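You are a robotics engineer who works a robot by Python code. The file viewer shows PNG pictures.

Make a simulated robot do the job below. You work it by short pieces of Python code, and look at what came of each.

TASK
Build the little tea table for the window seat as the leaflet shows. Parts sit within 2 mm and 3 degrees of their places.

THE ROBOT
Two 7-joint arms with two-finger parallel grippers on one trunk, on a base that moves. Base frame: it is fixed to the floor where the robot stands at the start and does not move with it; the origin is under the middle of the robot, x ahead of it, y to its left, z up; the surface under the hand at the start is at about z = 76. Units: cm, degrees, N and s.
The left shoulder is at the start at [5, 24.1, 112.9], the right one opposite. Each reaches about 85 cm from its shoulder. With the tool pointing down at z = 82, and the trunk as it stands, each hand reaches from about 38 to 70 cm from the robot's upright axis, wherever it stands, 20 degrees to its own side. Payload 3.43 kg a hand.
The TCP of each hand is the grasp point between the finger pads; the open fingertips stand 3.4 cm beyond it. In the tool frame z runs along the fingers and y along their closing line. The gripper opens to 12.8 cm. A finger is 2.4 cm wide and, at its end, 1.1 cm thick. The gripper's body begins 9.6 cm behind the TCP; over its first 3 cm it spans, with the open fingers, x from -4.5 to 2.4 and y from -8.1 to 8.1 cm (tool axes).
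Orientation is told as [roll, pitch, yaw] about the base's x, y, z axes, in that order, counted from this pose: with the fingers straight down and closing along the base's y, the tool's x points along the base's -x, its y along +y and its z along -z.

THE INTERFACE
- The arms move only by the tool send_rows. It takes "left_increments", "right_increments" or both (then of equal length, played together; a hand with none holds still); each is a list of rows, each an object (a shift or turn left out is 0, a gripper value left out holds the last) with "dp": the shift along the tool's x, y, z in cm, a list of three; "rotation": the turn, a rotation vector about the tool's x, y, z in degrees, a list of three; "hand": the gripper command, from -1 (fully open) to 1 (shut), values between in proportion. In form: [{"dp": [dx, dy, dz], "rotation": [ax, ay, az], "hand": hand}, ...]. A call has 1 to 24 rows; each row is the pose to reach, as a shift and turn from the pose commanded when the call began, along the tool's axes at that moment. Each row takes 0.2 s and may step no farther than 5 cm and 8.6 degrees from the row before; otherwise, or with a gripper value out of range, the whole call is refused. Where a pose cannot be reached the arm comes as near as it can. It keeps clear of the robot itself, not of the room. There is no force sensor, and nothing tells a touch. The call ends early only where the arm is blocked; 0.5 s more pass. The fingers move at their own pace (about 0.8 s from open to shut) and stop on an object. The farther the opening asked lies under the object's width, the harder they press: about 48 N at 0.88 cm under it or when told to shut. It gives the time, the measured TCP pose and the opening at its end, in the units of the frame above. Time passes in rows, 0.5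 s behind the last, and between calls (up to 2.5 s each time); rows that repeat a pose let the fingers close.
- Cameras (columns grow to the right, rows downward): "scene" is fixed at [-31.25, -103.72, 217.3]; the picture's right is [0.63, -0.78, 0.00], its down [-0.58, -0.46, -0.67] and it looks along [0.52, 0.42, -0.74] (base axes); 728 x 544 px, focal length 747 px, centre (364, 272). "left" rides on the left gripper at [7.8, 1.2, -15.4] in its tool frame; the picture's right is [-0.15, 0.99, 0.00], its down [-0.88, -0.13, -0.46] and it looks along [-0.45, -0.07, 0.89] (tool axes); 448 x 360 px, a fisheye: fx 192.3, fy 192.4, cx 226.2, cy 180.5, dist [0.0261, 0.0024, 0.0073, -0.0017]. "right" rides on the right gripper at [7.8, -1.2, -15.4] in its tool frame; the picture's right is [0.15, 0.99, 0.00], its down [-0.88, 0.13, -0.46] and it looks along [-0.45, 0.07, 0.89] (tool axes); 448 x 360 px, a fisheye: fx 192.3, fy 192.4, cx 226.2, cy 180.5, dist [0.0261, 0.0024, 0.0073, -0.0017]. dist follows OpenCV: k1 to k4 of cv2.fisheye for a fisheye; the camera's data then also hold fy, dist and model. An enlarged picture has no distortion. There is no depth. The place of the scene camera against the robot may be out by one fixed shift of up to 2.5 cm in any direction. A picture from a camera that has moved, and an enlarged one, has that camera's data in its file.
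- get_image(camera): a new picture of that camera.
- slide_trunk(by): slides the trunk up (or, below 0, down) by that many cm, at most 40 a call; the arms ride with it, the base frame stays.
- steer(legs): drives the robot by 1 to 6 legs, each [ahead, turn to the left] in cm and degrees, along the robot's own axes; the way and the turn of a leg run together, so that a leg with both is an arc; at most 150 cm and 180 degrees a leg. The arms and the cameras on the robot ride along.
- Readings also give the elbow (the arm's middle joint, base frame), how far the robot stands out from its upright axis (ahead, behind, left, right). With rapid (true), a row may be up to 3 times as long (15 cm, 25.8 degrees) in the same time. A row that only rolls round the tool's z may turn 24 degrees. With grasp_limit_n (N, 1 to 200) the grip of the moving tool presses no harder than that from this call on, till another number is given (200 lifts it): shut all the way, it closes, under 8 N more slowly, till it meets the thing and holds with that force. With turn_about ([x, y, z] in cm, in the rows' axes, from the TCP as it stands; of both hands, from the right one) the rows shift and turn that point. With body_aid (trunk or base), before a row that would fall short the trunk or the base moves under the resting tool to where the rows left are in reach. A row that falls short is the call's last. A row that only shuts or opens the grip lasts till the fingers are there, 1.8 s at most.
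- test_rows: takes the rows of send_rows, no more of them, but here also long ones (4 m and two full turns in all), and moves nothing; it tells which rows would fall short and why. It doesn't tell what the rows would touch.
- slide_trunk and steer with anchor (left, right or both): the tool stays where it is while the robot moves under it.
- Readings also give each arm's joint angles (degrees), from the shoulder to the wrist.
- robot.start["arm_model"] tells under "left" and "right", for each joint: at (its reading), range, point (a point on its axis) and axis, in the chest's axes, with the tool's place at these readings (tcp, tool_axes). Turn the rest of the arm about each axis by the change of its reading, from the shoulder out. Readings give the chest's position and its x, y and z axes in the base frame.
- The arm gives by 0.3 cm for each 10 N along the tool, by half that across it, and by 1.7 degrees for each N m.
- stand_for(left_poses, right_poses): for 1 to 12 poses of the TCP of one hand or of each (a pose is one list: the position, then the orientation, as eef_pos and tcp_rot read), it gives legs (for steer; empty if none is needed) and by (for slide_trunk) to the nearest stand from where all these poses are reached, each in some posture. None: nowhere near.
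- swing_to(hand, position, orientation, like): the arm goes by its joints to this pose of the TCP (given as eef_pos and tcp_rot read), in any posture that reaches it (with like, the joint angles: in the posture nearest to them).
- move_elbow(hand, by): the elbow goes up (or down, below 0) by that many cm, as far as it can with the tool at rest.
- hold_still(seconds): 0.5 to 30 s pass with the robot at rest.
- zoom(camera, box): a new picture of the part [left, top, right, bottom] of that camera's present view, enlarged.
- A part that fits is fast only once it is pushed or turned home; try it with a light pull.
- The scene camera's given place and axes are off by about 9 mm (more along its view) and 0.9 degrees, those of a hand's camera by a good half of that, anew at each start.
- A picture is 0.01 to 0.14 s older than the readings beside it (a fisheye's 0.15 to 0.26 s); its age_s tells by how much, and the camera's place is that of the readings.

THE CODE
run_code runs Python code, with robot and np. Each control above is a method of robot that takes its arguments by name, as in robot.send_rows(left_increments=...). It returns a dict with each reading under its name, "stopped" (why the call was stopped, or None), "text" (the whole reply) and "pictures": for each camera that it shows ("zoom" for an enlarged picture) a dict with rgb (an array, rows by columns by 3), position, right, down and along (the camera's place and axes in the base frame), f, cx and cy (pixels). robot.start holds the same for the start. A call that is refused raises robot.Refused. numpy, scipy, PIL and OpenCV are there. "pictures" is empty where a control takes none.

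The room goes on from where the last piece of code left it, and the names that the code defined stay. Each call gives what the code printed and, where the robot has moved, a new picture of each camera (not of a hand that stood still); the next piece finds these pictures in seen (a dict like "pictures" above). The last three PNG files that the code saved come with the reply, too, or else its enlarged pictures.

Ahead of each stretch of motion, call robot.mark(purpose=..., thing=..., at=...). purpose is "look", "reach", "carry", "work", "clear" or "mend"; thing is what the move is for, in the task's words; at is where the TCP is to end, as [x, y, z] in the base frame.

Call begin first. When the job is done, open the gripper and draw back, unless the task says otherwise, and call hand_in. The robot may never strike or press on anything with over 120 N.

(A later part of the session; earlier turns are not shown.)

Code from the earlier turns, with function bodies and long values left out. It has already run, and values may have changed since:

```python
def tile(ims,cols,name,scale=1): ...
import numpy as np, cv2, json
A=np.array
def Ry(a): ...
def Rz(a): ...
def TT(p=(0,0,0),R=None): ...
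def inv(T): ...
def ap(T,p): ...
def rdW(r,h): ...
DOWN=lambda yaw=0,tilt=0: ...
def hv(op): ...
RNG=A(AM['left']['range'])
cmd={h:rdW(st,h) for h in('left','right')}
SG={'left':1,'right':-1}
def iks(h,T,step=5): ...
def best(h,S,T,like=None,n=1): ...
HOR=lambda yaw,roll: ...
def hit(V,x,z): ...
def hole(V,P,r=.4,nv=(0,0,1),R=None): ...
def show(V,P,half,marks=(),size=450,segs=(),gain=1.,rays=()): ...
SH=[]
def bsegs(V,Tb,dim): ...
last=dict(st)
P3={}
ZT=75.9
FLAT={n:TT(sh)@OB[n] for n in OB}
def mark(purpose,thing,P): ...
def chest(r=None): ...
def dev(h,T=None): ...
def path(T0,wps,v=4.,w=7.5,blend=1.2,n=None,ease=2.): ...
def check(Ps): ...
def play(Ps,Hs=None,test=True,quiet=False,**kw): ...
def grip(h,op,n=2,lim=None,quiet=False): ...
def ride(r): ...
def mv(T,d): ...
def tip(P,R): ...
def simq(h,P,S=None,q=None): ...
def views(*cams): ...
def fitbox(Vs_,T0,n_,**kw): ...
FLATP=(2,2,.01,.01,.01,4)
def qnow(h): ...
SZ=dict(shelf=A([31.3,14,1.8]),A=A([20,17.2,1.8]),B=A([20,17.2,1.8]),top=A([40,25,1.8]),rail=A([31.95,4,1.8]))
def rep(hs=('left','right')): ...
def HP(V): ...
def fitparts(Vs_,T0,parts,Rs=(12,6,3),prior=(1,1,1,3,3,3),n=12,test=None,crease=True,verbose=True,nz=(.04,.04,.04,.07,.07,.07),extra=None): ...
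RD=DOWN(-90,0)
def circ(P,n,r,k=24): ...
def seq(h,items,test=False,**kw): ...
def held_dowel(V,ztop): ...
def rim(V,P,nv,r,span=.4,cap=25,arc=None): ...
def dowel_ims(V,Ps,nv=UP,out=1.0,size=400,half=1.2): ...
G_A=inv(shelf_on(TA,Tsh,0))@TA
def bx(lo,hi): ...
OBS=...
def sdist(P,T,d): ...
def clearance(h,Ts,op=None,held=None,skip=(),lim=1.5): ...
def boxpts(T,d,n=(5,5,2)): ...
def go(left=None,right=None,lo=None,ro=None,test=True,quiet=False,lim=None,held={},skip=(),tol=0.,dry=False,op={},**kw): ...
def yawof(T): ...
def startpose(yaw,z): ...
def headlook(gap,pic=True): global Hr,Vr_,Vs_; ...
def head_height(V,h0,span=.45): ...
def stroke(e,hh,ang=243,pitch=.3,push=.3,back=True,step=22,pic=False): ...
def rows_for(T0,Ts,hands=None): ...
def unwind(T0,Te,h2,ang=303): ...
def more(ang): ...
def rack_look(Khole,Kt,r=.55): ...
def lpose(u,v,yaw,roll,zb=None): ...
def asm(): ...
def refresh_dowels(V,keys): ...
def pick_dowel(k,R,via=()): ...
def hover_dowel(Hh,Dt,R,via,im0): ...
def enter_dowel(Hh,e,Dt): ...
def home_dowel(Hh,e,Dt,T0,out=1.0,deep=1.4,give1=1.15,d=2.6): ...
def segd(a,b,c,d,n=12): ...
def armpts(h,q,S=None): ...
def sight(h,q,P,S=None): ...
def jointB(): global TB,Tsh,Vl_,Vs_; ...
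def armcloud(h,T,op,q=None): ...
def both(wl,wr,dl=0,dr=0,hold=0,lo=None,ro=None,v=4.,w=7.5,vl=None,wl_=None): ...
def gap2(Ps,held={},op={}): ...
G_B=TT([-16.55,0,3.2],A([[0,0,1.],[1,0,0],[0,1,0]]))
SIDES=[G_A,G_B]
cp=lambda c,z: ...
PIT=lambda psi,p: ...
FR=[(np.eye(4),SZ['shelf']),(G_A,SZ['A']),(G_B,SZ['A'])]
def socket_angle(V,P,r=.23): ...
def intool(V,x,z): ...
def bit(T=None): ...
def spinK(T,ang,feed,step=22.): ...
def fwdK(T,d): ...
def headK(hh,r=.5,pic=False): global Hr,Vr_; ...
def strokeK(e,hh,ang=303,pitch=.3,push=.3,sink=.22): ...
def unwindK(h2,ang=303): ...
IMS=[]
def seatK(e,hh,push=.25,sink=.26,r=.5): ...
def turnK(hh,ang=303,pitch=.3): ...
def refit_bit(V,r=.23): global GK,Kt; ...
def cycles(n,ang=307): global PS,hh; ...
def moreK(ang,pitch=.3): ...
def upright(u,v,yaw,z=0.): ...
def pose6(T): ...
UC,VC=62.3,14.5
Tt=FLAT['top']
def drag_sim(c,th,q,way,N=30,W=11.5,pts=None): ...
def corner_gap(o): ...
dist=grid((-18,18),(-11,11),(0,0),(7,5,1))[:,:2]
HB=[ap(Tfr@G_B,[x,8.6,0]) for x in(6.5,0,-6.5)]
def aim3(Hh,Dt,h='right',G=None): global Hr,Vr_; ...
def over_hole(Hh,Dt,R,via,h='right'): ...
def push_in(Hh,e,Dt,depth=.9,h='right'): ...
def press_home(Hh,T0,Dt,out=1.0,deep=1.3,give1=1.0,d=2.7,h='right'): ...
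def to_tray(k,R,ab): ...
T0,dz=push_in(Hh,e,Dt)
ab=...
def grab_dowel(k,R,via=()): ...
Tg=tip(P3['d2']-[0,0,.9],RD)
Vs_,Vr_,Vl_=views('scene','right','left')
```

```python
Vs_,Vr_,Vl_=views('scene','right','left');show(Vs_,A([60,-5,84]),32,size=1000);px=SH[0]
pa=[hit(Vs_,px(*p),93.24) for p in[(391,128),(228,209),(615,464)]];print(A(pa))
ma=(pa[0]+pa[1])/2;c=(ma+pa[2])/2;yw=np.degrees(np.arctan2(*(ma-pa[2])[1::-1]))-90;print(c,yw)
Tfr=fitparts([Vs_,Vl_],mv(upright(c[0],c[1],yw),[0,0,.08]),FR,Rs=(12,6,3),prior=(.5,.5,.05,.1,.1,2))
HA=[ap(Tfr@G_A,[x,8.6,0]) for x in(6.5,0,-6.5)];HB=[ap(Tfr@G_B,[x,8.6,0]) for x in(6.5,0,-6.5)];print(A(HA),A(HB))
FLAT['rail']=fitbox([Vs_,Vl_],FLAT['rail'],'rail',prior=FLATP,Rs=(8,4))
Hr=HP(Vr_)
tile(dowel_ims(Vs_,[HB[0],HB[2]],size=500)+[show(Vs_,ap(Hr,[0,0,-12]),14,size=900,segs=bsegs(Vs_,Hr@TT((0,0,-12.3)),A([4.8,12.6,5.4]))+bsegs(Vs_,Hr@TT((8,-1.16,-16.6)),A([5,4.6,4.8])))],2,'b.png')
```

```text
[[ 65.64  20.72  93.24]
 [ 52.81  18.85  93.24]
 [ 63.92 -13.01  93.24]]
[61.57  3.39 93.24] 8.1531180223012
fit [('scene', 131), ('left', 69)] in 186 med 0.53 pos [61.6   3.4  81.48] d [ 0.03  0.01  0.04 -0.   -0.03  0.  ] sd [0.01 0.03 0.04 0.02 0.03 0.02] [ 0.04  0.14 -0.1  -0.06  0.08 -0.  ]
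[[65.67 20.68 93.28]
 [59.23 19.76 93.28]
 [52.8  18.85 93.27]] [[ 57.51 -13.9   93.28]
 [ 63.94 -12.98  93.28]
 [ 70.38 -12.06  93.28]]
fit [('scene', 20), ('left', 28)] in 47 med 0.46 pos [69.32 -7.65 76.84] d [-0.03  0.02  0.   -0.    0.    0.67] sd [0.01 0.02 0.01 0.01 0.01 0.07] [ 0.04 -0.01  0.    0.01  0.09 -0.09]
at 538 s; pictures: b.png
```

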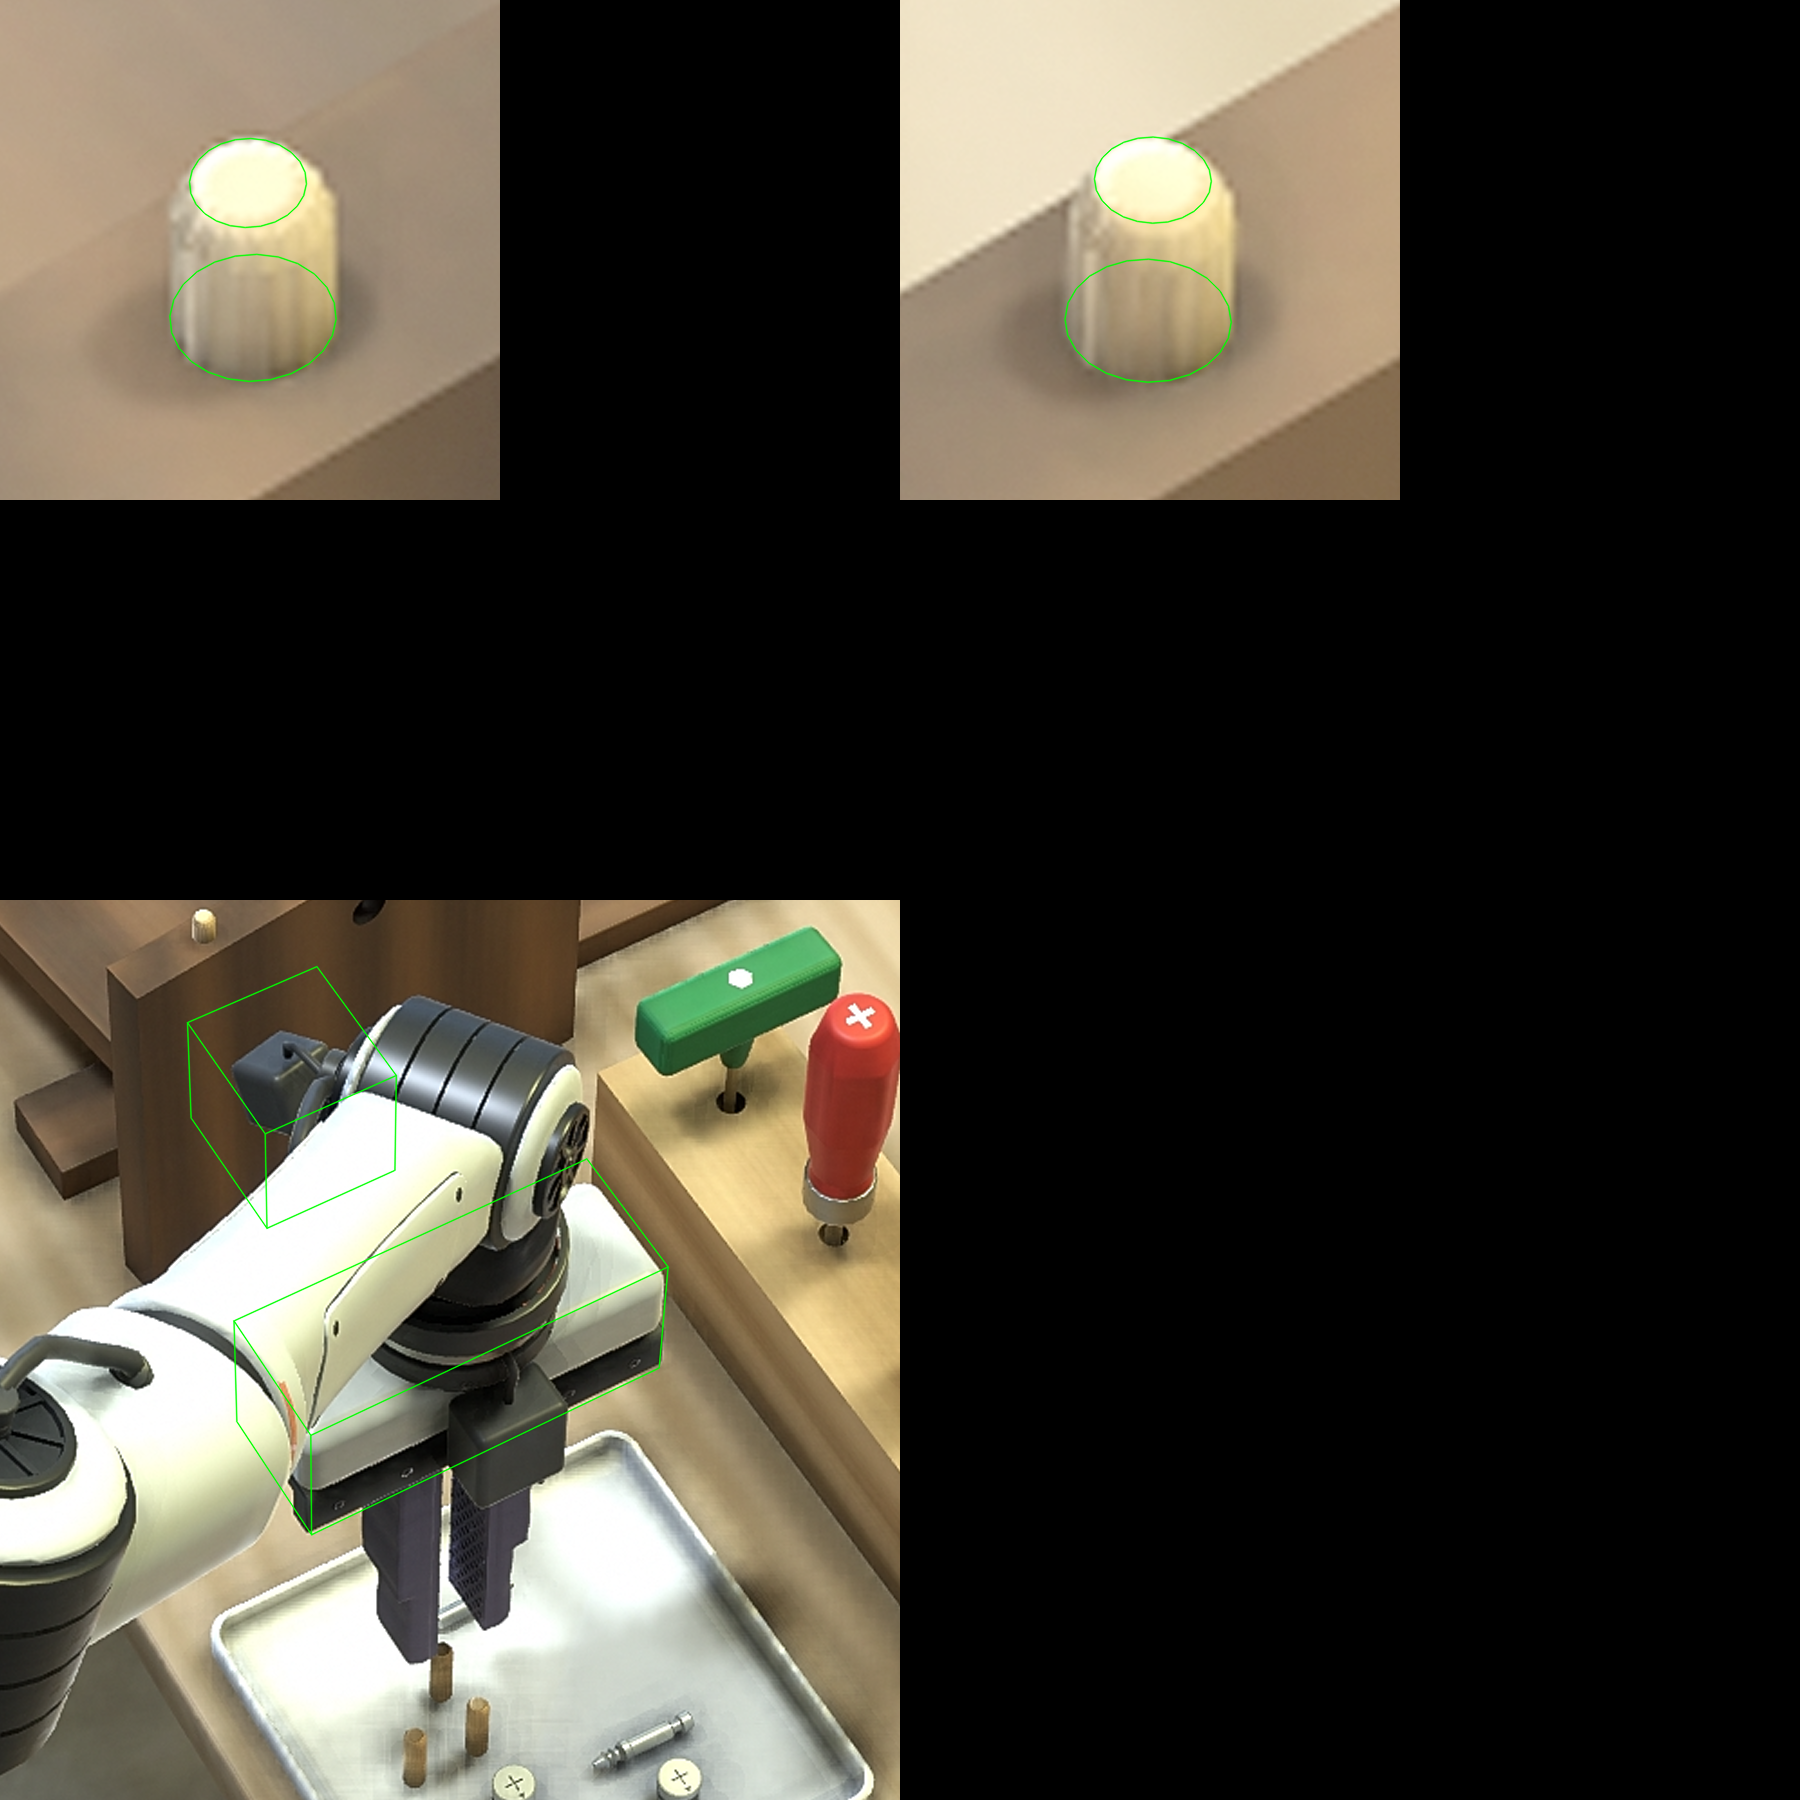

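```python
OBS.update(shelf=(Tfr,SZ['shelf']),A=(Tfr@G_A,SZ['A']),B=(Tfr@G_B@TT((0,.5,0)),SZ['A']+[0,1,0]),rail=(FLAT['rail'],SZ['rail']))
def over_hole(Hh,Dt,R,via,h='right'):
    Th=TT(Hh+[0,0,.6]-R@Dt,R);mark('carry','dowel',TT(Hh-[0,0,.6]-R@Dt))
    go(**{h:[(mv(cmd[h],[0,0,3]),2.5),mv(cmd[h],[0,0,11])]+list(via)+[mv(Th,[0,-2.5,3.5]),(Th,1.2)]},held={h:[Dt]},hold=3,quiet=True)
    e=aim3(Hh,Dt,h)
    if np.hypot(*e[:2])>.1:
        seq(h,[(mv(cmd[h],[.85*e[0],.85*e[1],e[2]+.35]),2,None),(None,2,None)],quiet=True);e=aim3(Hh,Dt,h)
    return e
for h_ in(HA[0],HA[2]):
    for z in(5.5,-1.8):
        q=best('right',chest(),tip(h_+[0,0,z],RD),like=qnow('right'));print(None if q is None else q.round(0))
IMS.clear();Dt=grab_dowel('d2',RD);Hh=HA[2]
e=over_hole(Hh,Dt,RD,[tip((54,-23,100),RD)])
assert np.hypot(*e[:2])<.14 and rim.sc>.25
T0,dz=push_in(Hh,e,Dt)
if dz<.6:ab=press_home(Hh,T0,Dt)
tile(IMS,5,'b.png')
```

```text
[ 97. -17. -96.  38. -80.  90. -28.  34. -13.   3.   6.]
[ 88. -17. -95.  37. -88.  85. -28.  34. -13.  -1.   6.]
[103.  -4. -98.  81. -76.  83.   2.  35. -20.   6.  19.]
[  94.   -5. -102.   81.  -84.   79.    3.   36.  -19.    2.   18.]
dowel top in tool: from map [0.   0.05 2.48] seen x -0.05 op 0.6
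  hole from tip [ 0.04  0.11 -0.66] score 0.41 hole [52.8 19. ]
  hole from tip [-0.03  0.02 -0.23] score 0.22 hole [52.81 18.95]
Traceback (most recent call last):
  File "code166", line 14, in <module>
    assert np.hypot(*e[:2])<.14 and rim.sc>.25
           ^^^^^^^^^^^^^^^^^^^^^^^^^^^^^^^^^^^
AssertionError
at 547 s; pictures: scene, right
```

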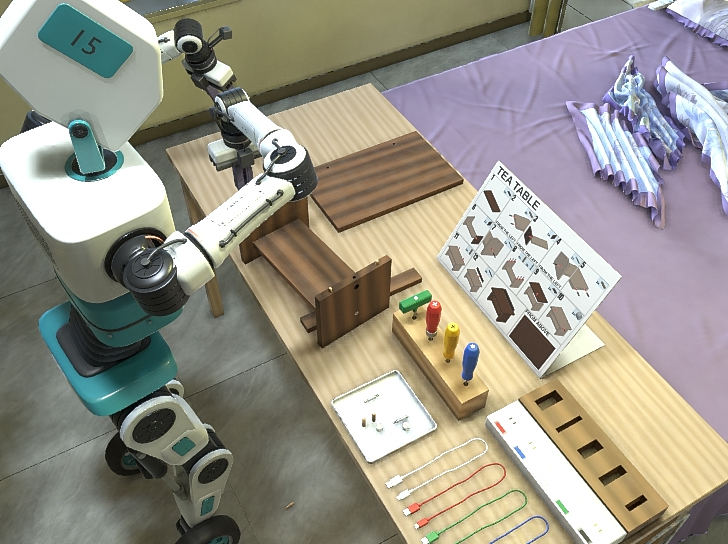

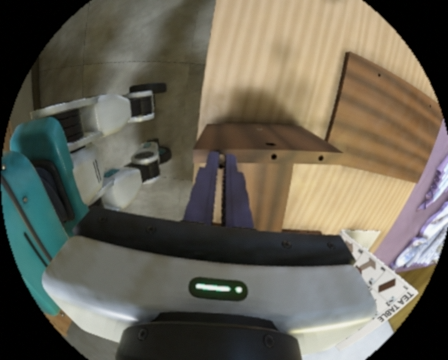

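```python
T0,dz=push_in(Hh,e,Dt)
if dz<.6:ab=press_home(Hh,T0,Dt)
tile(IMS,5,'b.png');rep(['right'])
for tl in(0,8,12):
  for yw in(-90,-120,-140):
    R=Rz(43)@Ry(-tl)@Rz(-43)@DOWN(yw);q=best('right',chest(),tip(HA[0]+[0,0,3],R),like=qnow('right'));print(tl,yw,None if q is None else q.round(0))
```

```text
entered: give 0.23
  pressed: give 2.42 fingertips from hole [-0.25  0.53  0.89]
R t 553.6 tip [52.6  18.7  91.74] dev [-0.1   0.69  2.39  0.88 -0.57 -0.2 ] cam  op 0.0 q [98, -6, -101, 78, -79, 81, 1]
0 -90 [ 94. -17. -97.  36. -81.  88. -29.  34. -13.   2.   6.]
0 -120 [ 94. -17. -97.  36. -81.  88.   1.  34. -13.   2.   6.]
0 -140 [ 94. -17. -97.  36. -81.  88.  21.  34. -13.   2.   6.]
8 -90 [  98.   -7. -101.   57.  -81.   77.  -18.   35.  -18.    4.   16.]
8 -120 [  98.   -7. -101.   57.  -81.   77.   12.   35.  -18.    4.   16.]
8 -140 [  98.   -7. -101.   57.  -81.   77.   32.   35.  -18.    4.   16.]
12 -90 [  99.   -4. -102.   65.  -83.   72.  -14.   36.  -20.    4.   19.]
12 -120 [  99.   -4. -102.   65.  -83.   72.   16.   36.  -20.    4.   19.]
12 -140 [  99.   -4. -102.   65.  -83.   72.   36.   36.  -20.    4.   19.]
at 554 s; pictures: scene, right, b.png
```

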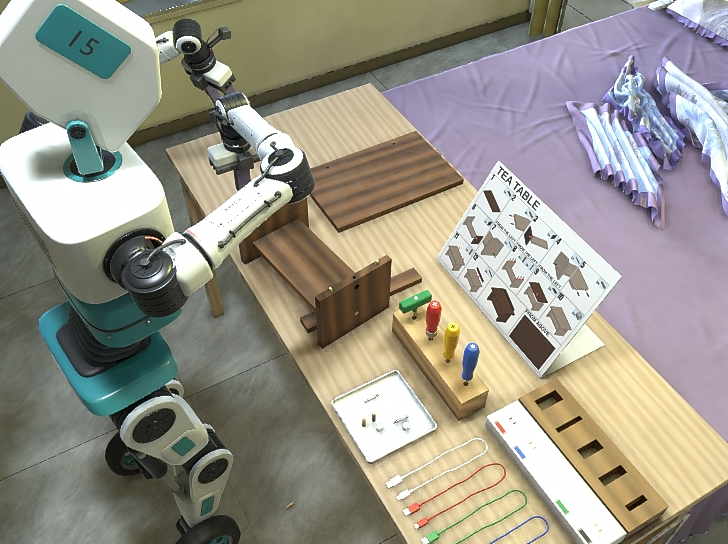

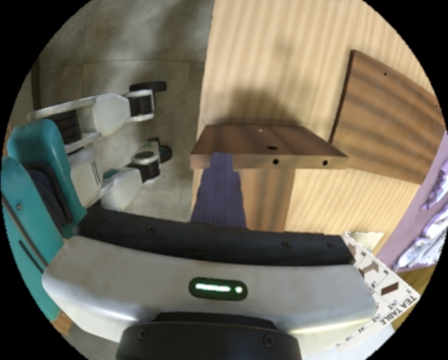

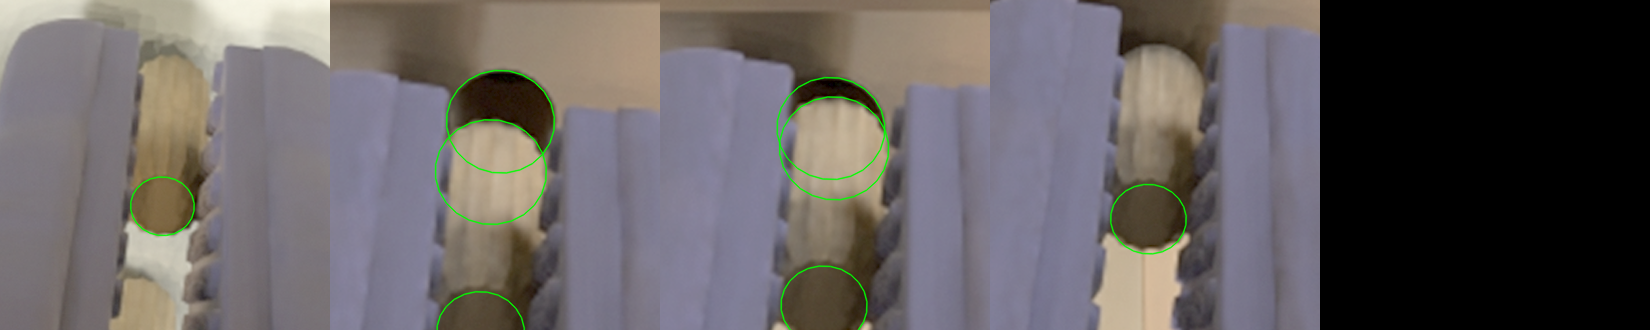

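```python
Tg=tip(P3['d6']-[0,0,.9],RD);IMS.clear()
Dt=grab_dowel('d6',RD,[(ab(2.2),2.5),ab(5),tip((54,-21,99),RD),mv(Tg,[0,3,10]),mv(Tg,[0,0,3])])
Vs_,Vl_=views('scene','left');Tfr=fitparts([Vs_,Vl_],Tfr,FR,Rs=(12,6,3),prior=(.5,.5,.05,.1,.1,2))
HA=[ap(Tfr@G_A,[x,8.6,0]) for x in(6.5,0,-6.5)];HB=[ap(Tfr@G_B,[x,8.6,0]) for x in(6.5,0,-6.5)];print(A(HA),A(HB))
IMS.extend(dowel_ims(Vs_,[HA[2]],size=330));tile(IMS,5,'b.png')
OBS.update(shelf=(Tfr,SZ['shelf']),A=(Tfr@G_A@TT((0,.5,0)),SZ['A']+[0,1,0]),B=(Tfr@G_B@TT((0,.5,0)),SZ['A']+[0,1,0]))
def frame_gap(o):
    P=np.vstack([boxpts(Tfr@G@TT((0,-7.7,0)),A([20,0,1.8]),(9,1,2)) for G in SIDES]+[boxpts(Tfr@TT((0,0,-4.5)),A([31,14,0]),(12,2,1))])
    return min(sdist(P,TT((u,v,ZT+.9),Rz(t)),SZ['top']).min() for u,v,t in o[::3])
for q,way in[((-17,2),[(79,42),(76,56),(68,64),(58,66)]),((-17,-2),[(79,40),(76,55),(68,63),(58,66)]),((-17,-2),[(78,38),(72,52),(62,62),(54,66)]),((-17,-5),[(78,38),(74,52),(64,62),(54,66)])]:
    for p in(None,dist):
        o=drag_sim(Tt[:2,3],-.3,A(q,float),way,pts=p,N=22);print(q,o[-1].round(0),'gap',round(frame_gap(o),1),'max u',o[:,0].max().round(0))
```

```text
STOPPED stopped in row 1 (right hand): the arm was blocked; the commanded pose is now the measured one | time_s: 554.1
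left_eef_pos: [73.98, 21.95, 103.01]
left_tcp_rot: [0.0, 20.1, -179.6]
left_opening: 6.97
left_joint angles: [53.6, 55.2, -34.7, 103.5, 59.1, -103.0, -136.4]
left_elbow: [46.64, 40.97, 112.11]
right_eef_pos: [56.29, -1.25, 97.62]
right_tcp_rot: [-0.4, -0.7, -111.6]
right_opening: 0.0
right_joint angles: [98.3, -6.3, -100.6, 78.8, -79.1, 81.0, 1.2]
right_elbow: [44.63, -28.25, 125.88]
right joints allow a turn about the tool's z of: [180.0, -170.0]
trunk travel left (down, up): [-38
R t 554.1 tip [ 54.79 -37.61  78.48] dev [-1.96 57.08 15.74 -0.7   0.4  -0.1 ] cam  op 0.0 q [98, -6, -101, 79, -79, 81, 1]
Traceback (most recent call last):
  File "code168", line 2, in <module>
    Dt=grab_dowel('d6',RD,[(ab(2.2),2.5),ab(5),tip((54,-21,99),RD),mv(Tg,[0,3,10]),mv(Tg,[0,0,3])])
  File "code163", line 5, in grab_dowel
    go(right=list(via)+[(Tg,1.4)],ro=[(.35 if len(via) else 0,1.6)],quiet=True,op={'right':1.6});grip('right',0,quiet=True)
    ~~^^^^^^^^^^^^^^^^^^^^^^^^^^^^^^^^^^^^^^^^^^^^^^^^^^^^^^^^^^^^^^^^^^^^^^^^^^^^^^^^^^^^^^^^^^
RuntimeError: stopped
at 554 s; pictures: scene, right
```

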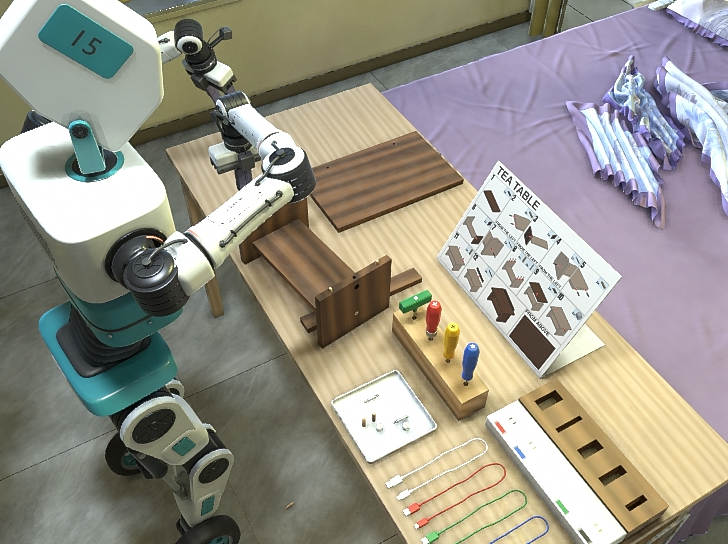

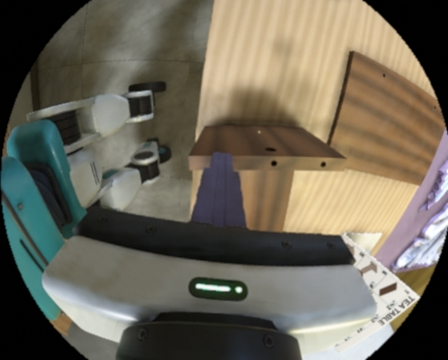

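```python
cmd['right']=rdW(last,'right')
open('lib.py','a').write('''
def plan(left=None,right=None,lo=None,ro=None,hold=0,**kw):
    W={h:w for h,w in(('left',left),('right',right)) if w is not None}
    W={h:(w if isinstance(w,list) else [w]) for h,w in W.items()}
    S={h:rdW(last,h) if kw.get('relax',True) and np.linalg.norm(dev(h)[:3])>1.2 else cmd[h] for h in W};kw.pop('relax',None)   # a press is eased in the first row
    N=max(len(path(S[h],W[h],**kw)) for h in W);kw['n']=N
    Ps={h:path(S[h],W[h],**kw) for h in W};Ps={h:p+[p[-1]]*hold for h,p in Ps.items()};Hs={}
    for h,o in(('left',lo),('right',ro)):
        if h in W:
            Hs[h]=[None]*(N+hold)
            for f,op in(o if isinstance(o,list) else [] if o is None else [(0,o)]):Hs[h][min(int(f*N),N+hold-1)]=hv(op)
    return Ps,Hs
''');src=open('lib.py').read();exec(src[src.rindex('def plan('):])
Tg=tip(P3['d6']-[0,0,.9],RD);IMS.clear();print(last['right_opening'])
Dt=grab_dowel('d6',RD,[(ab(2.2),2.5),ab(5),tip((54,-21,99),RD),mv(Tg,[0,3,10]),mv(Tg,[0,0,3])])
Vs_,Vl_=views('scene','left');Tfr=fitparts([Vs_,Vl_],Tfr,FR,Rs=(12,6,3),prior=(.5,.5,.05,.1,.1,2))
HA=[ap(Tfr@G_A,[x,8.6,0]) for x in(6.5,0,-6.5)];HB=[ap(Tfr@G_B,[x,8.6,0]) for x in(6.5,0,-6.5)];print(A(HA),A(HB))
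IMS.extend(dowel_ims(Vs_,[HA[2]],size=330));tile(IMS,5,'b.png')
OBS.update(shelf=(Tfr,SZ['shelf']),A=(Tfr@G_A@TT((0,.5,0)),SZ['A']+[0,1,0]),B=(Tfr@G_B@TT((0,.5,0)),SZ['A']+[0,1,0]))
def frame_gap(o):
    P=np.vstack([boxpts(Tfr@G@TT((0,-7.7,0)),A([20,0,1.8]),(9,1,2)) for G in SIDES]+[boxpts(Tfr@TT((0,0,-4.5)),A([31,14,0]),(12,2,1))])
    return min(sdist(P,TT((u,v,ZT+.9),Rz(t)),SZ['top']).min() for u,v,t in o[::3])
for q,way in[((-17,2),[(79,42),(76,56),(68,64),(58,66)]),((-17,-2),[(79,40),(76,55),(68,63),(58,66)]),((-17,-2),[(78,38),(72,52),(62,62),(54,66)]),((-17,-5),[(78,38),(74,52),(64,62),(54,66)])]:
    for p in(None,dist):
        o=drag_sim(Tt[:2,3],-.3,A(q,float),way,pts=p,N=22);print(q,o[-1].round(0),'gap',round(frame_gap(o),1),'max u',o[:,0].max().round(0))
```

```text
0.0
dowel top in tool: from map [0.12 0.09 2.4 ] seen x 0.08 op 0.61
fit [('scene', 141), ('left', 67)] in 193 med 0.59 pos [61.54  3.33 81.51] d [-0.07 -0.07  0.03 -0.02  0.01  0.19] sd [0.01 0.03 0.03 0.02 0.03 0.01] [ 0.01  0.15 -0.14 -0.15  0.06 -0.  ]
[[65.55 20.62 93.3 ]
 [59.11 19.68 93.3 ]
 [52.68 18.75 93.3 ]] [[ 57.5  -13.99  93.31]
 [ 63.93 -13.04  93.32]
 [ 70.36 -12.1   93.32]]
(-17, 2) [ 73.  57. -25.] gap 5.1 max u 96.0
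(-17, 2) [ 72.  56. -28.] gap 3.4 max u 95.0
(-17, -2) [ 74.  59. -32.] gap 5.6 max u 96.0
(-17, -2) [ 72.  56. -44.] gap 4.3 max u 96.0
(-17, -2) [ 70.  59. -30.] gap 5.1 max u 96.0
(-17, -2) [ 67.  55. -47.] gap 3.8 max u 96.0
(-17, -5) [ 71.  60. -36.] gap 5.5 max u 96.0
(-17, -5) [ 68.  55. -54.] gap 4.6 max u 96.0
at 561 s; pictures: scene, right, b.png
```

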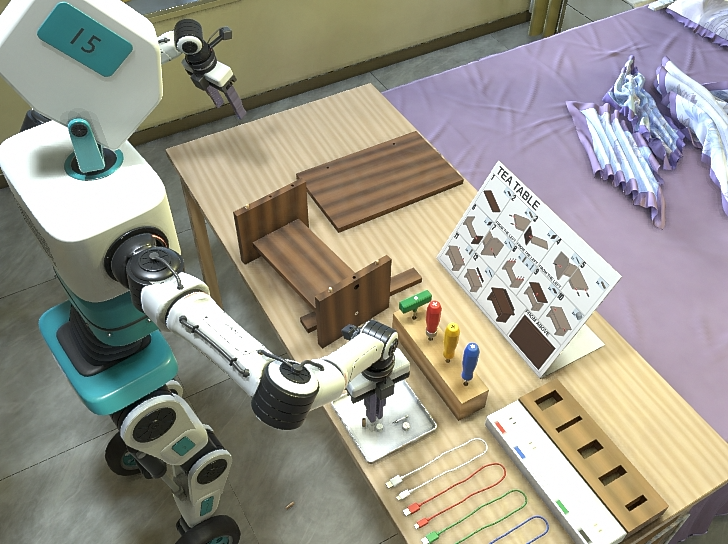

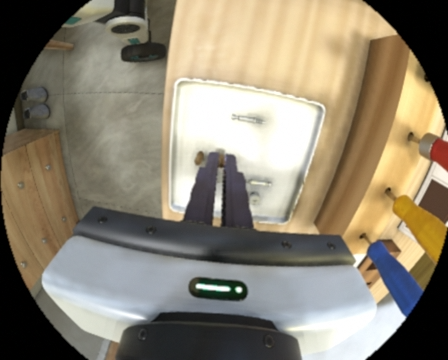

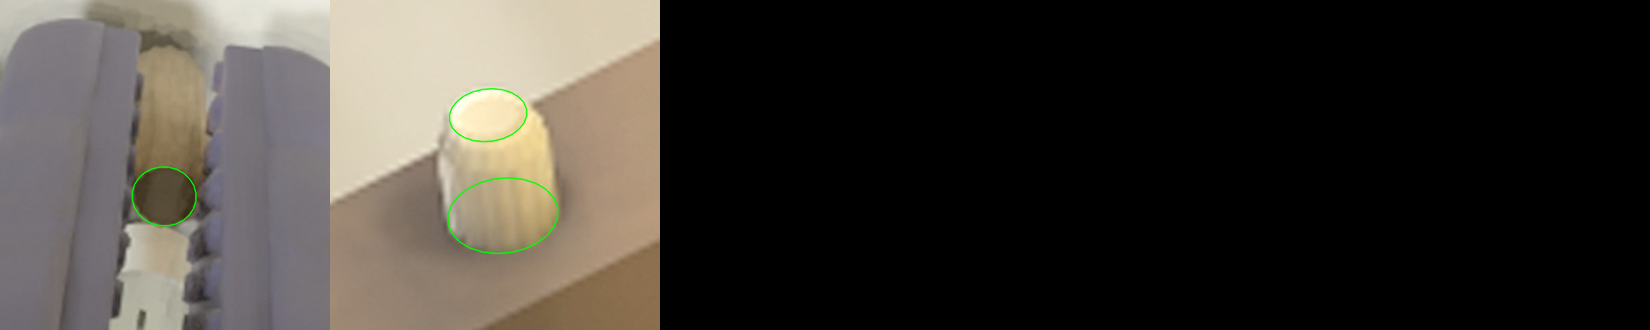

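```python
ZTop=ZT+1.8
def dragpose(u,v,psi,z=0.,p=64): 
    R=PIT(psi,p);return TT(A([u,v,ZTop+z])-R@A([-1.16,0,3.4]),R)
wl=[dragpose(74,36,5,13),dragpose(78.8,28,-5,4),(dragpose(78.8,28,-5,.4),1.5),(dragpose(78.8,28,-5,-.95),.6),(dragpose(78.8,41,8,-.95),2.)]
Ps=go(left=wl,lo=0,dry=True,op={'left':0},blend=.6);print(simq('left',Ps['left'])[::4].round(0))
print(clearance('left',Ps['left'][:4],7,lim=3),clearance('left',Ps['left'],0,lim=3))
```

```text
near left {'finger/table': (0.85, 13, 20), 'finger/top': (-0.87, 12, 20), 'body/A': (0.55, 11, 20)}
21 rows ['every row is in reach']
[[  54.   54.  -36.  103.   58. -102. -137.   21.   49.  -10.   13.]
 [  55.   37.  -46.   88.   46.  -88. -146.   27.   41.  -13.   26.]
 [  56.   19.  -55.   63.   43.  -68. -158.   30.   33.  -16.   14.]
 [  56.   17.  -61.   55.   45.  -60. -159.   30.   32.  -16.   13.]
 [  57.   23.  -62.   53.   48.  -58. -157.   30.   34.  -15.   15.]
 [  59.   26.  -64.   49.   52.  -55. -157.   30.   36.  -14.   15.]]
{} {'finger/table': (0.85, 14, 21), 'finger/top': (-0.87, 13, 21), 'body/A': (0.55, 12, 21)}
at 561 s; pictures: scene
```

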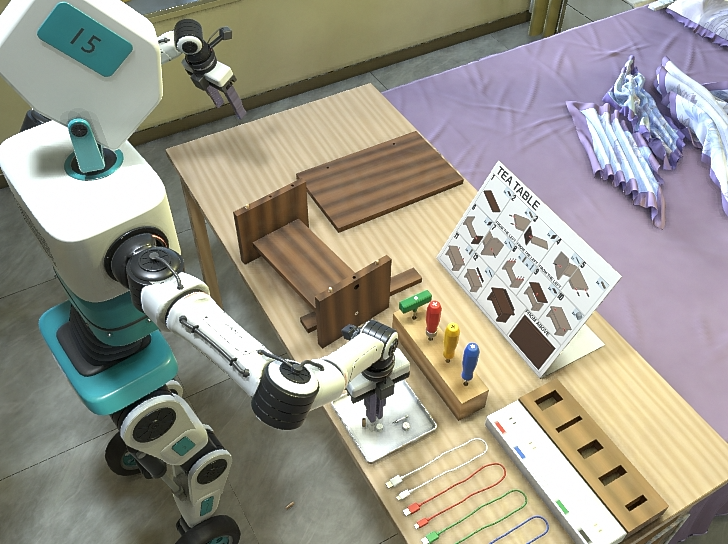

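```python
wl=[dragpose(74,37,5,13),dragpose(79.3,29,-6,4),(dragpose(79.3,29,-6,.4),1.5),(dragpose(79.3,29,-6,-.95),.6),(dragpose(79.3,42,8,-.95),2.)]
mark('work','top',wl[-1][0])
go(left=wl,lo=0,op={'left':0},blend=.6,skip=[('finger','top')])
def see_top(guess=None):
    global Tt,Vs_,Vl_
    Vs_,Vl_=views('scene','left');Tt=fitbox([Vs_],Tt if guess is None else guess,'top',prior=(5,5,.01,.01,.01,12),Rs=(40,20,10,4))
    P=ap(HP(Vl_),[-1.16,0,3.4]);print('top',Tt[:2,3],round(np.degrees(np.arctan2(Tt[1,0],Tt[0,0])),1),'contact',P,ap(inv(Tt),P))
    tile([show(Vs_,Tt[:3,3],30,size=800,segs=bsegs(Vs_,Tt,SZ['top']))],1,'b.png');OBS['top']=(Tt,SZ['top'])
o=drag_sim(Tt[:2,3],-.3,A([-16.2,.8]),[(79.3,41.5)],N=28)[-1];print(o);see_top(TT((o[0],o[1],ZT+.9),Rz(o[2])))
```

```text
near left {'finger/table': (0.85, 13, 20)}
L t 565.2 tip [80.33 42.15 77.31] dev [ 0.26 -0.82  0.97 -0.85 -1.03 -0.69] cam  op 0.01 q [55, 23, -50, 47, 45, -58, -163]
[ 94.9   37.04 -13.13]
fit [('scene', 40)] in 30 med 0.85 pos [96.19 36.   76.86] d [ 1.29 -1.04  0.   -0.   -0.    0.75] sd [0.01 0.02 0.01 0.01 0.01 0.06]
top [96.19 36.  ] -12.4 contact [79.6  41.06 77.72] [-17.29   1.38   0.86]
at 565 s; pictures: scene, left, b.png
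```

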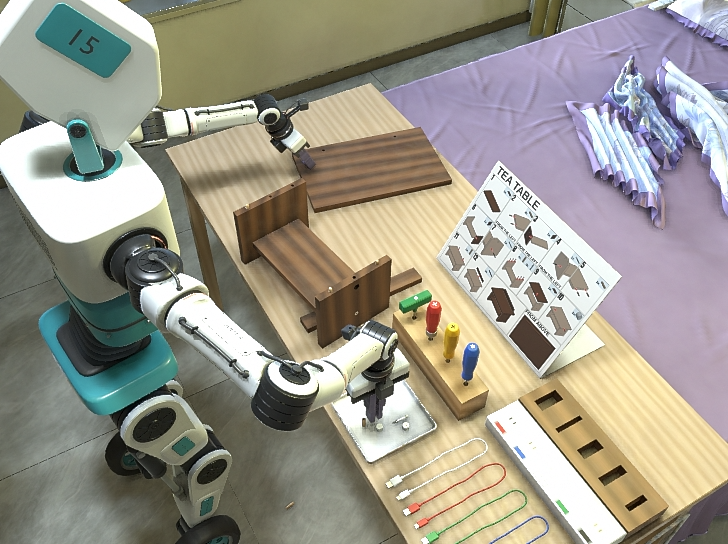

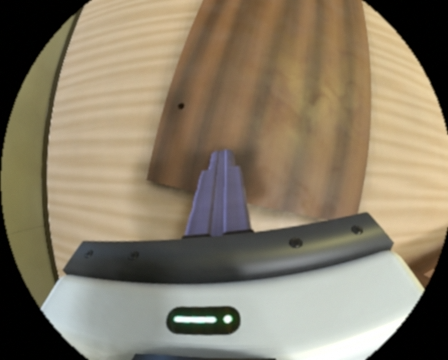

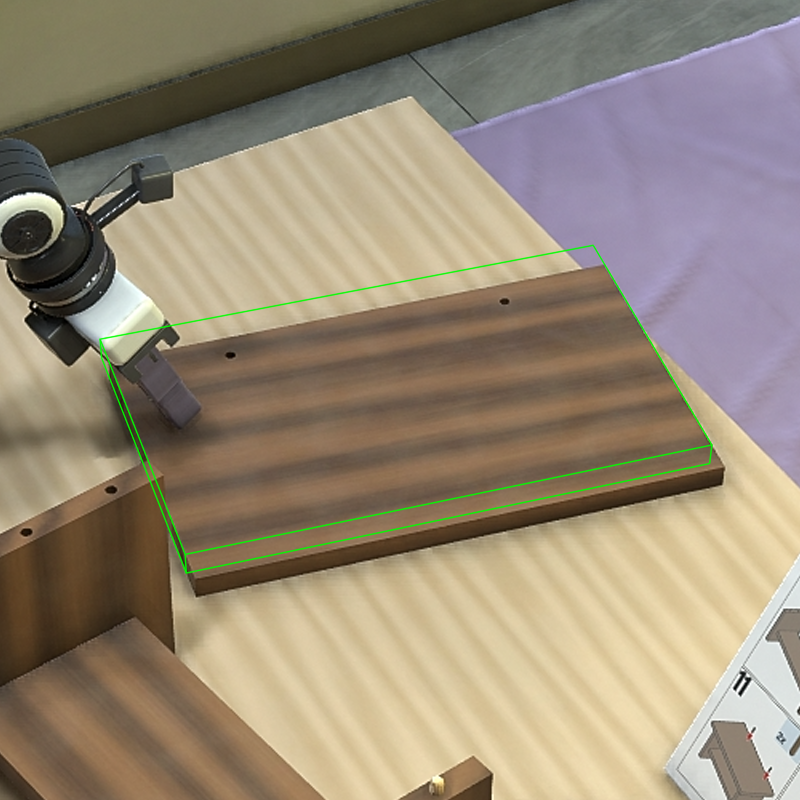

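```python
def top_from_holes(p1,p2):
    d=(p2-p1)[:2];R=Rz(np.degrees(np.arctan2(d[1],d[0])));c=(p1+p2)/2-R@[0,10.4,0];return TT((c[0],c[1],ZT+.9),R)
see_top(top_from_holes(hit(Vs_,SH[0](230,355),ZTop),hit(Vs_,SH[0](504,301),ZTop)))
P=ap(HP(Vl_),[-1.16,0,3.4]);q=ap(inv(Tt),P)[:2];th=np.degrees(np.arctan2(Tt[1,0],Tt[0,0]))
for way in([(77,54),(69,63),(58,67)],[(78,56),(72,65),(60,67)]):
    for p in(None,dist):print(drag_sim(Tt[:2,3],th,q,way,pts=p,N=38)[-1])
```

```text
fit [('scene', 63)] in 61 med 0.43 pos [95.63 33.49 76.86] d [-0.02  0.03  0.01  0.   -0.01 -0.16] sd [0.01 0.01 0.01 0.01 0.01 0.03]
top [95.63 33.49] -12.2 contact [79.6  41.06 77.72] [-17.27   4.     0.86]
[ 72.39  56.64 -22.72]
[ 72.68  57.07 -21.04]
[ 74.1   56.25 -24.29]
[ 74.99  57.54 -19.24]
at 565 s; pictures: b.png
```

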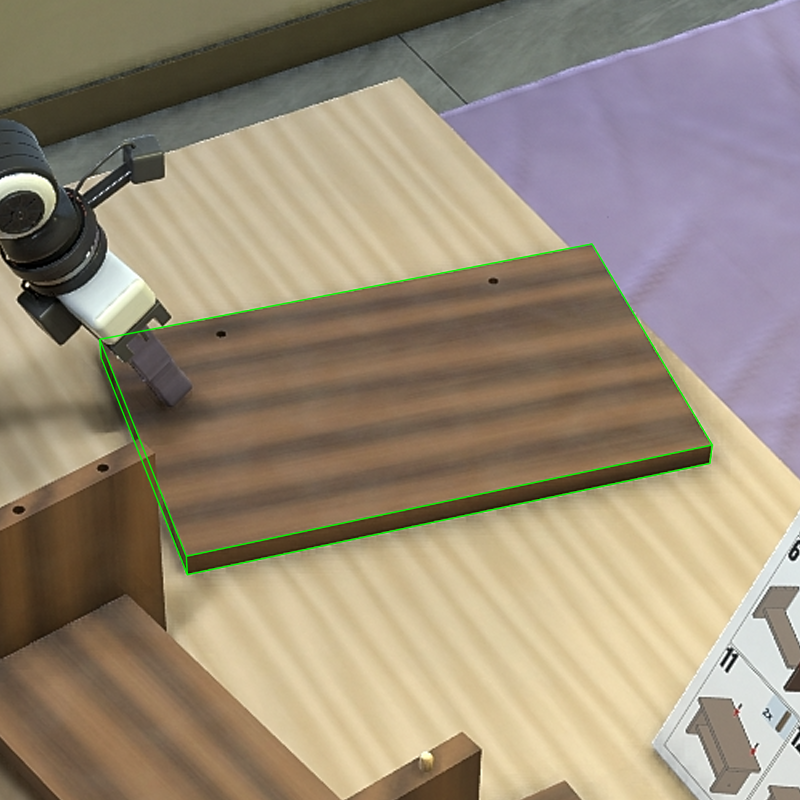

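```python
wl=[(dragpose(79.3,42.3,6,-1.5),.6),(dragpose(75,54,8,-1.5),2.2),(dragpose(66,62,14,-1.5,68),2.2)]
mark('work','top',wl[-1][0])
go(left=wl,skip=['top'],relax=False,blend=2.5)
o=drag_sim(Tt[:2,3],th,q,[(75.5,53),(67,61)],N=45)[-1];print(o)
Vs_,=views('scene');G_=TT((o[0],o[1],ZT+.9),Rz(o[2]));hs=[hole(Vs_,ap(G_,[x,10.4,.9]),.4,R=90) for x in(-11,11)];see_top(top_from_holes(*[hit(Vs_,x,ZTop) for x in hs]))
```

```text
near left {'finger/table': (0.3, 8, 13)}
L t 568.3 tip [67.04 62.26 76.69] dev [ 0.88 -0.61  1.37 -1.05 -2.63 -0.51] cam  op 0.01 q [53, 54, -63, 57, 73, -51, -173]
[ 81.55  50.87 -21.82]
fit [('scene', 56)] in 55 med 0.42 pos [83.62 47.19 76.86] d [ 0.01  0.01  0.01  0.   -0.   -0.01] sd [0.01 0.02 0.01 0.01 0.01 0.04]
top [83.62 47.19] -22.6 contact [67.07 61.3  77.67] [-20.71   6.64   0.81]
at 568 s; pictures: scene, left, b.png
```

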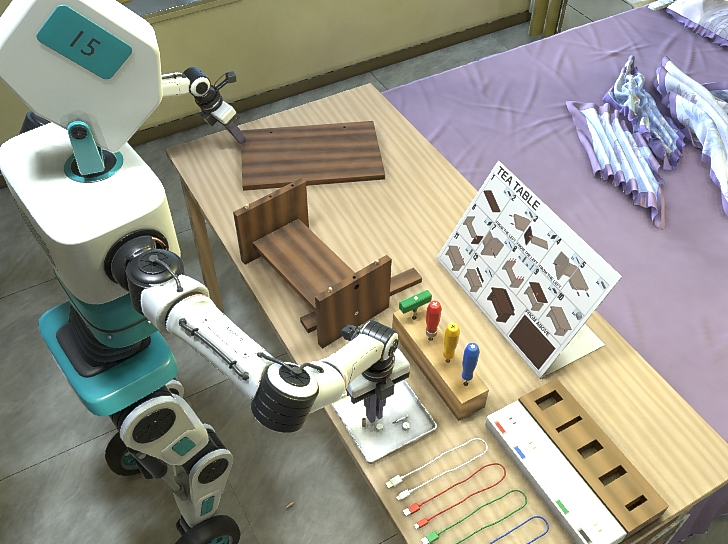

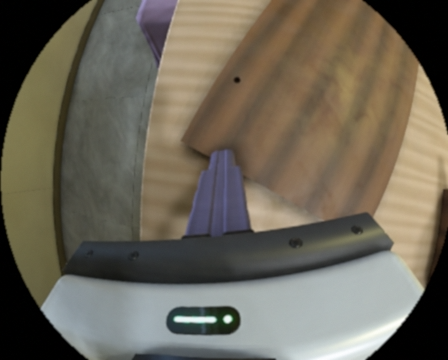

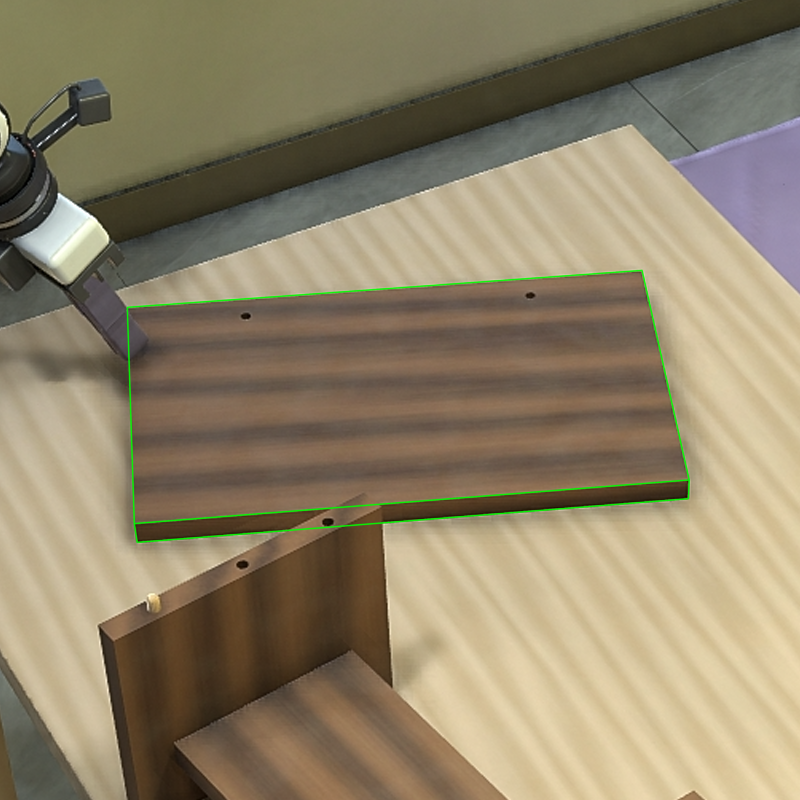

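```python
print(RNG.tolist())
S35=TT(chest()[:3,3],Rz(35))
def showfam(h,T,S,n=6):
    Q=iks(h,inv(S)@T,15);Q=Q[((Q[:,8]*SG[h]>22)|(Q[:,7]>25))&(Q[:,10]>6)&(np.abs(Q[:,1])<90)]
    for b in(Q[Q[:,5]<0],Q[Q[:,5]>0]):
        if len(b):print('   ',b[np.argsort(b[:,9])][::max(1,len(b)//3)].round(0).astype(int).tolist())
for roll in(-90,90):
    print('on frame',roll);showfam('left',tip((UC-7.5,VC,95.2),HOR(0,roll)),S35)
    print('pinch',roll);showfam('left',tip((46,53,76.85),HOR(45,roll)),S35)
th=np.degrees(np.arctan2(Tt[1,0],Tt[0,0]))
for q in[(7,-6),(6,-8),(5,-9)]:
  for end in[(54,52),(54,49)]:
    print(q,ap(Tt,[*q,0])[:2].round(1),end,[drag_sim(Tt[:2,3],th,A(q,float),[end],pts=p,N=45)[-1].round(0) for p in(None,dist)])
```

```text
[[-66.0, 170.0], [-23.0, 147.0], [-147.0, 147.0], [2.0, 144.0], [-164.0, 164.0], [-115.0, 115.0], [-172.0, 172.0]]
on frame -90
    [[-3, 10, -63, 112, -67, -31, -24, 4, 28, -31, 32], [21, 17, -86, 112, -63, -54, -8, 16, 31, -28, 32], [58, 8, -121, 112, -46, -85, 15, 31, 27, -17, 26]]
    [[-3, 10, -63, 112, 113, 31, 156, 4, 28, -31, 16], [9, 15, -74, 112, 114, 43, 165, 10, 30, -30, 7], [68, 1, -130, 112, 142, 94, -156, 33, 23, -13, 16]]
pinch -90
    [[-8, 3, -17, 75, -128, -35, 44, 2, 25, -31, 26], [8, 24, -58, 75, -85, -62, 34, 10, 35, -28, 47], [38, 28, -108, 75, -52, -87, 45, 22, 37, -23, 28]]
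    [[-8, 3, -17, 75, 52, 35, -136, 2, 25, -31, 26], [8, 24, -58, 75, 95, 62, -146, 10, 35, -28, 26], [38, 28, -108, 75, 128, 87, -135, 22, 37, -23, 28]]
on frame 90
    [[-3, 10, -63, 112, -67, -31, 156, 4, 28, -31, 16], [9, 15, -74, 112, -66, -43, 165, 10, 30, -30, 7], [68, 1, -130, 112, -38, -94, -156, 33, 23, -13, 16]]
    [[-3, 10, -63, 112, 113, 31, -24, 4, 28, -31, 32], [21, 17, -86, 112, 117, 54, -8, 16, 31, -28, 32], [58, 8, -121, 112, 134, 85, 15, 31, 27, -17, 26]]
pinch 90
    [[-8, 3, -17, 75, -128, -35, -136, 2, 25, -31, 26], [8, 24, -58, 75, -85, -62, -146, 10, 35, -28, 26], [38, 28, -108, 75, -52, -87, -135, 22, 37, -23, 28]]
    [[-8, 3, -17, 75, 52, 35, 44, 2, 25, -31, 26], [8, 24, -58, 75, 95, 62, 34, 10, 35, -28, 47], [38, 28, -108, 75, 128, 87, 45, 22, 37, -23, 28]]
(7, -6) [87.8 39. ] (54, 52) [array([ 51.,  61., -28.]), array([ 54.,  61., -51.])]
(7, -6) [87.8 39. ] (54, 49) [array([ 51.,  58., -29.]), array([ 54.,  58., -52.])]
(6, -8) [86.1 37.5] (54, 52) [array([ 53.,  62., -30.]), array([ 58.,  61., -60.])]
(6, -8) [86.1 37.5] (54, 49) [array([ 53.,  59., -30.]), array([ 58.,  58., -61.])]
(5, -9) [84.8 37. ] (54, 52) [array([ 54.,  62., -30.]), array([ 60.,  60., -64.])]
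(5, -9) [84.8 37. ] (54, 49) [array([ 54.,  59., -30.]), array([ 60.,  57., -64.])]
at 568 s; pictures: none, as the robot has not moved
```

```python
for q in[(8,-9),(7,-9.5)]:
  for end in[(54,43),(54,46)]:
    print(q,ap(Tt,[*q,0])[:2].round(1),end,[(lambda o:(o[-1].round(0),round(frame_gap(o),1)))(drag_sim(Tt[:2,3],th,A(q,float),[end],pts=p,N=45)) for p in(None,dist)])
P0=ap(Tt,[8,-9,0])
wl=[(dragpose(67.5,61,12,2,66),2),dragpose(74,52,4,4.5,56),dragpose(P0[0],P0[1],-6,3,44),(dragpose(P0[0],P0[1],-6,.3,44),1.3),(dragpose(P0[0],P0[1],-6,-1.4,44),.7),(dragpose(68,41,-8,-1.4,56),2.2)]
Ps=go(left=wl,dry=True,skip=['top'],blend=.8);print(simq('left',Ps['left'])[::4].round(0))
```

```text
(8, -9) [87.5 35.8] (54, 43) [(array([ 52.,  55., -32.]), np.float64(10.4)), (array([ 62.,  52., -80.]), np.float64(6.5))]
(8, -9) [87.5 35.8] (54, 46) [(array([ 52.,  58., -32.]), np.float64(12.6)), (array([ 61.,  55., -80.]), np.float64(8.5))]
(7, -9.5) [86.4 35.7] (54, 43) [(array([ 53.,  55., -32.]), np.float64(10.5)), (array([ 62.,  52., -78.]), np.float64(6.0))]
(7, -9.5) [86.4 35.7] (54, 46) [(array([ 53.,  58., -32.]), np.float64(12.8)), (array([ 62.,  55., -78.]), np.float64(8.1))]
near left {'finger/table': (0.38, 17, 24)}
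25 rows ['every row is in reach']
[[  59.   55.  -74.   58.   78.  -49. -172.   22.   49.   -9.    0.]
 [  72.   52.  -92.   69.   73.  -38. -159.   25.   47.   -7.   13.]
 [  70.   32.  -93.   53.   68.  -28. -157.   31.   39.   -9.   15.]
 [  69.   19. -102.   34.   87.  -17. -171.   33.   32.  -11.    1.]
 [  80.   24. -130.   51. -103.    9.   42.   33.   35.   -6.   17.]
 [  83.   40. -126.   75. -126.   18.   56.   29.   43.   -4.   21.]
 [  88.   48. -132.   88. -130.   20.   59.   27.   46.   -2.   15.]]
at 568 s; pictures: scene
```

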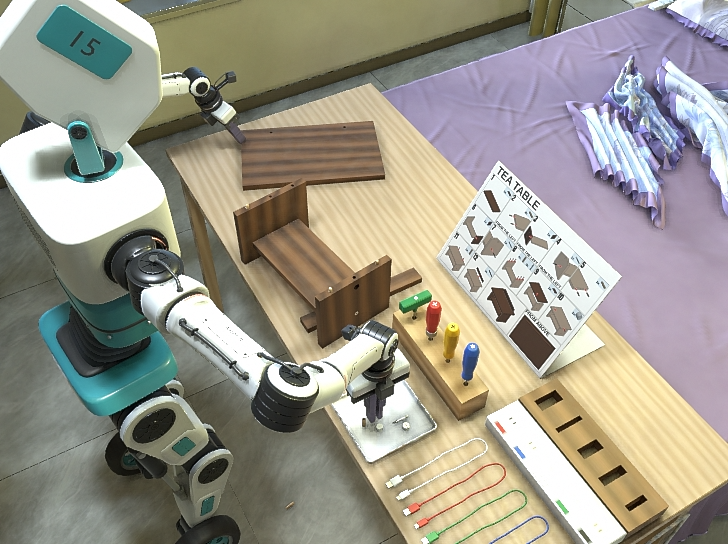

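```python
TIPS=A([[x,y,3.4] for x in(-1.16,1.16) for y in(-.45,.45)])
def dragpose(u,v,psi,z=0.,p=64,roll=0):
    R=Rz(psi)@Ry(p)@HOR(0,roll);k=TIPS[np.argmin((TIPS@R.T)[:,2])];return TT(A([u,v,ZTop+z])-R@k,R)
P0=ap(Tt,[6.5,-9,0]);print(P0)
wl=[(dragpose(67.5,61,12,2,66,-5),2),dragpose(74,52,4,4.5,56,-15),dragpose(P0[0],P0[1],-8,3,48,-20),(dragpose(P0[0],P0[1],-8,.3,48,-20),1.3),(dragpose(P0[0],P0[1],-8,-1.4,48,-20),.7),(dragpose(68,41.5,-8,-1.4,64,-20),2.2)]
Ps=go(left=wl,dry=True,skip=['top'],blend=.8);Q=simq('left',Ps['left']);print(Q[::4].round(0))
assert 'every row' in check(Ps)[0]
mark('work','top',wl[-1][0]);play(Ps)
o=drag_sim(Tt[:2,3],th,A([6.5,-9]),[(71.5,40.5)],N=45)[-1];print(o)
Vs_,=views('scene');G_=TT((o[0],o[1],ZT+.9),Rz(o[2]-5));tile([show(Vs_,G_[:3,3],30,size=800,segs=bsegs(Vs_,G_,SZ['top']))],1,'b.png')
```

```text
[86.16 36.39 76.86]
near left {'finger/table': (0.26, 16, 23)}
24 rows ['every row is in reach']
[[  55.   55.  -67.   58.   74.  -51. -171.   21.   48.  -10.    1.]
 [  59.   51.  -69.   69.   64.  -47. -149.   23.   47.  -10.   23.]
 [  61.   30.  -70.   52.   62.  -39. -152.   30.   38.  -13.   20.]
 [  61.   20.  -70.   36.   68.  -31. -162.   31.   33.  -14.   10.]
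 [  59.   30.  -75.   53.   63.  -36. -150.   29.   38.  -14.   22.]
 [  55.   44.  -72.   74.   59.  -47. -143.   25.   44.  -13.   29.]]
L t 573.6 tip [69.1  41.32 76.9 ] dev [ 0.92 -0.42  1.53 -0.51 -2.88 -0.62] cam  op 0.01 q [51, 50, -68, 84, 58, -51, -141]
[ 69.69  51.45 -26.47]
at 574 s; pictures: scene, left, b.png
```

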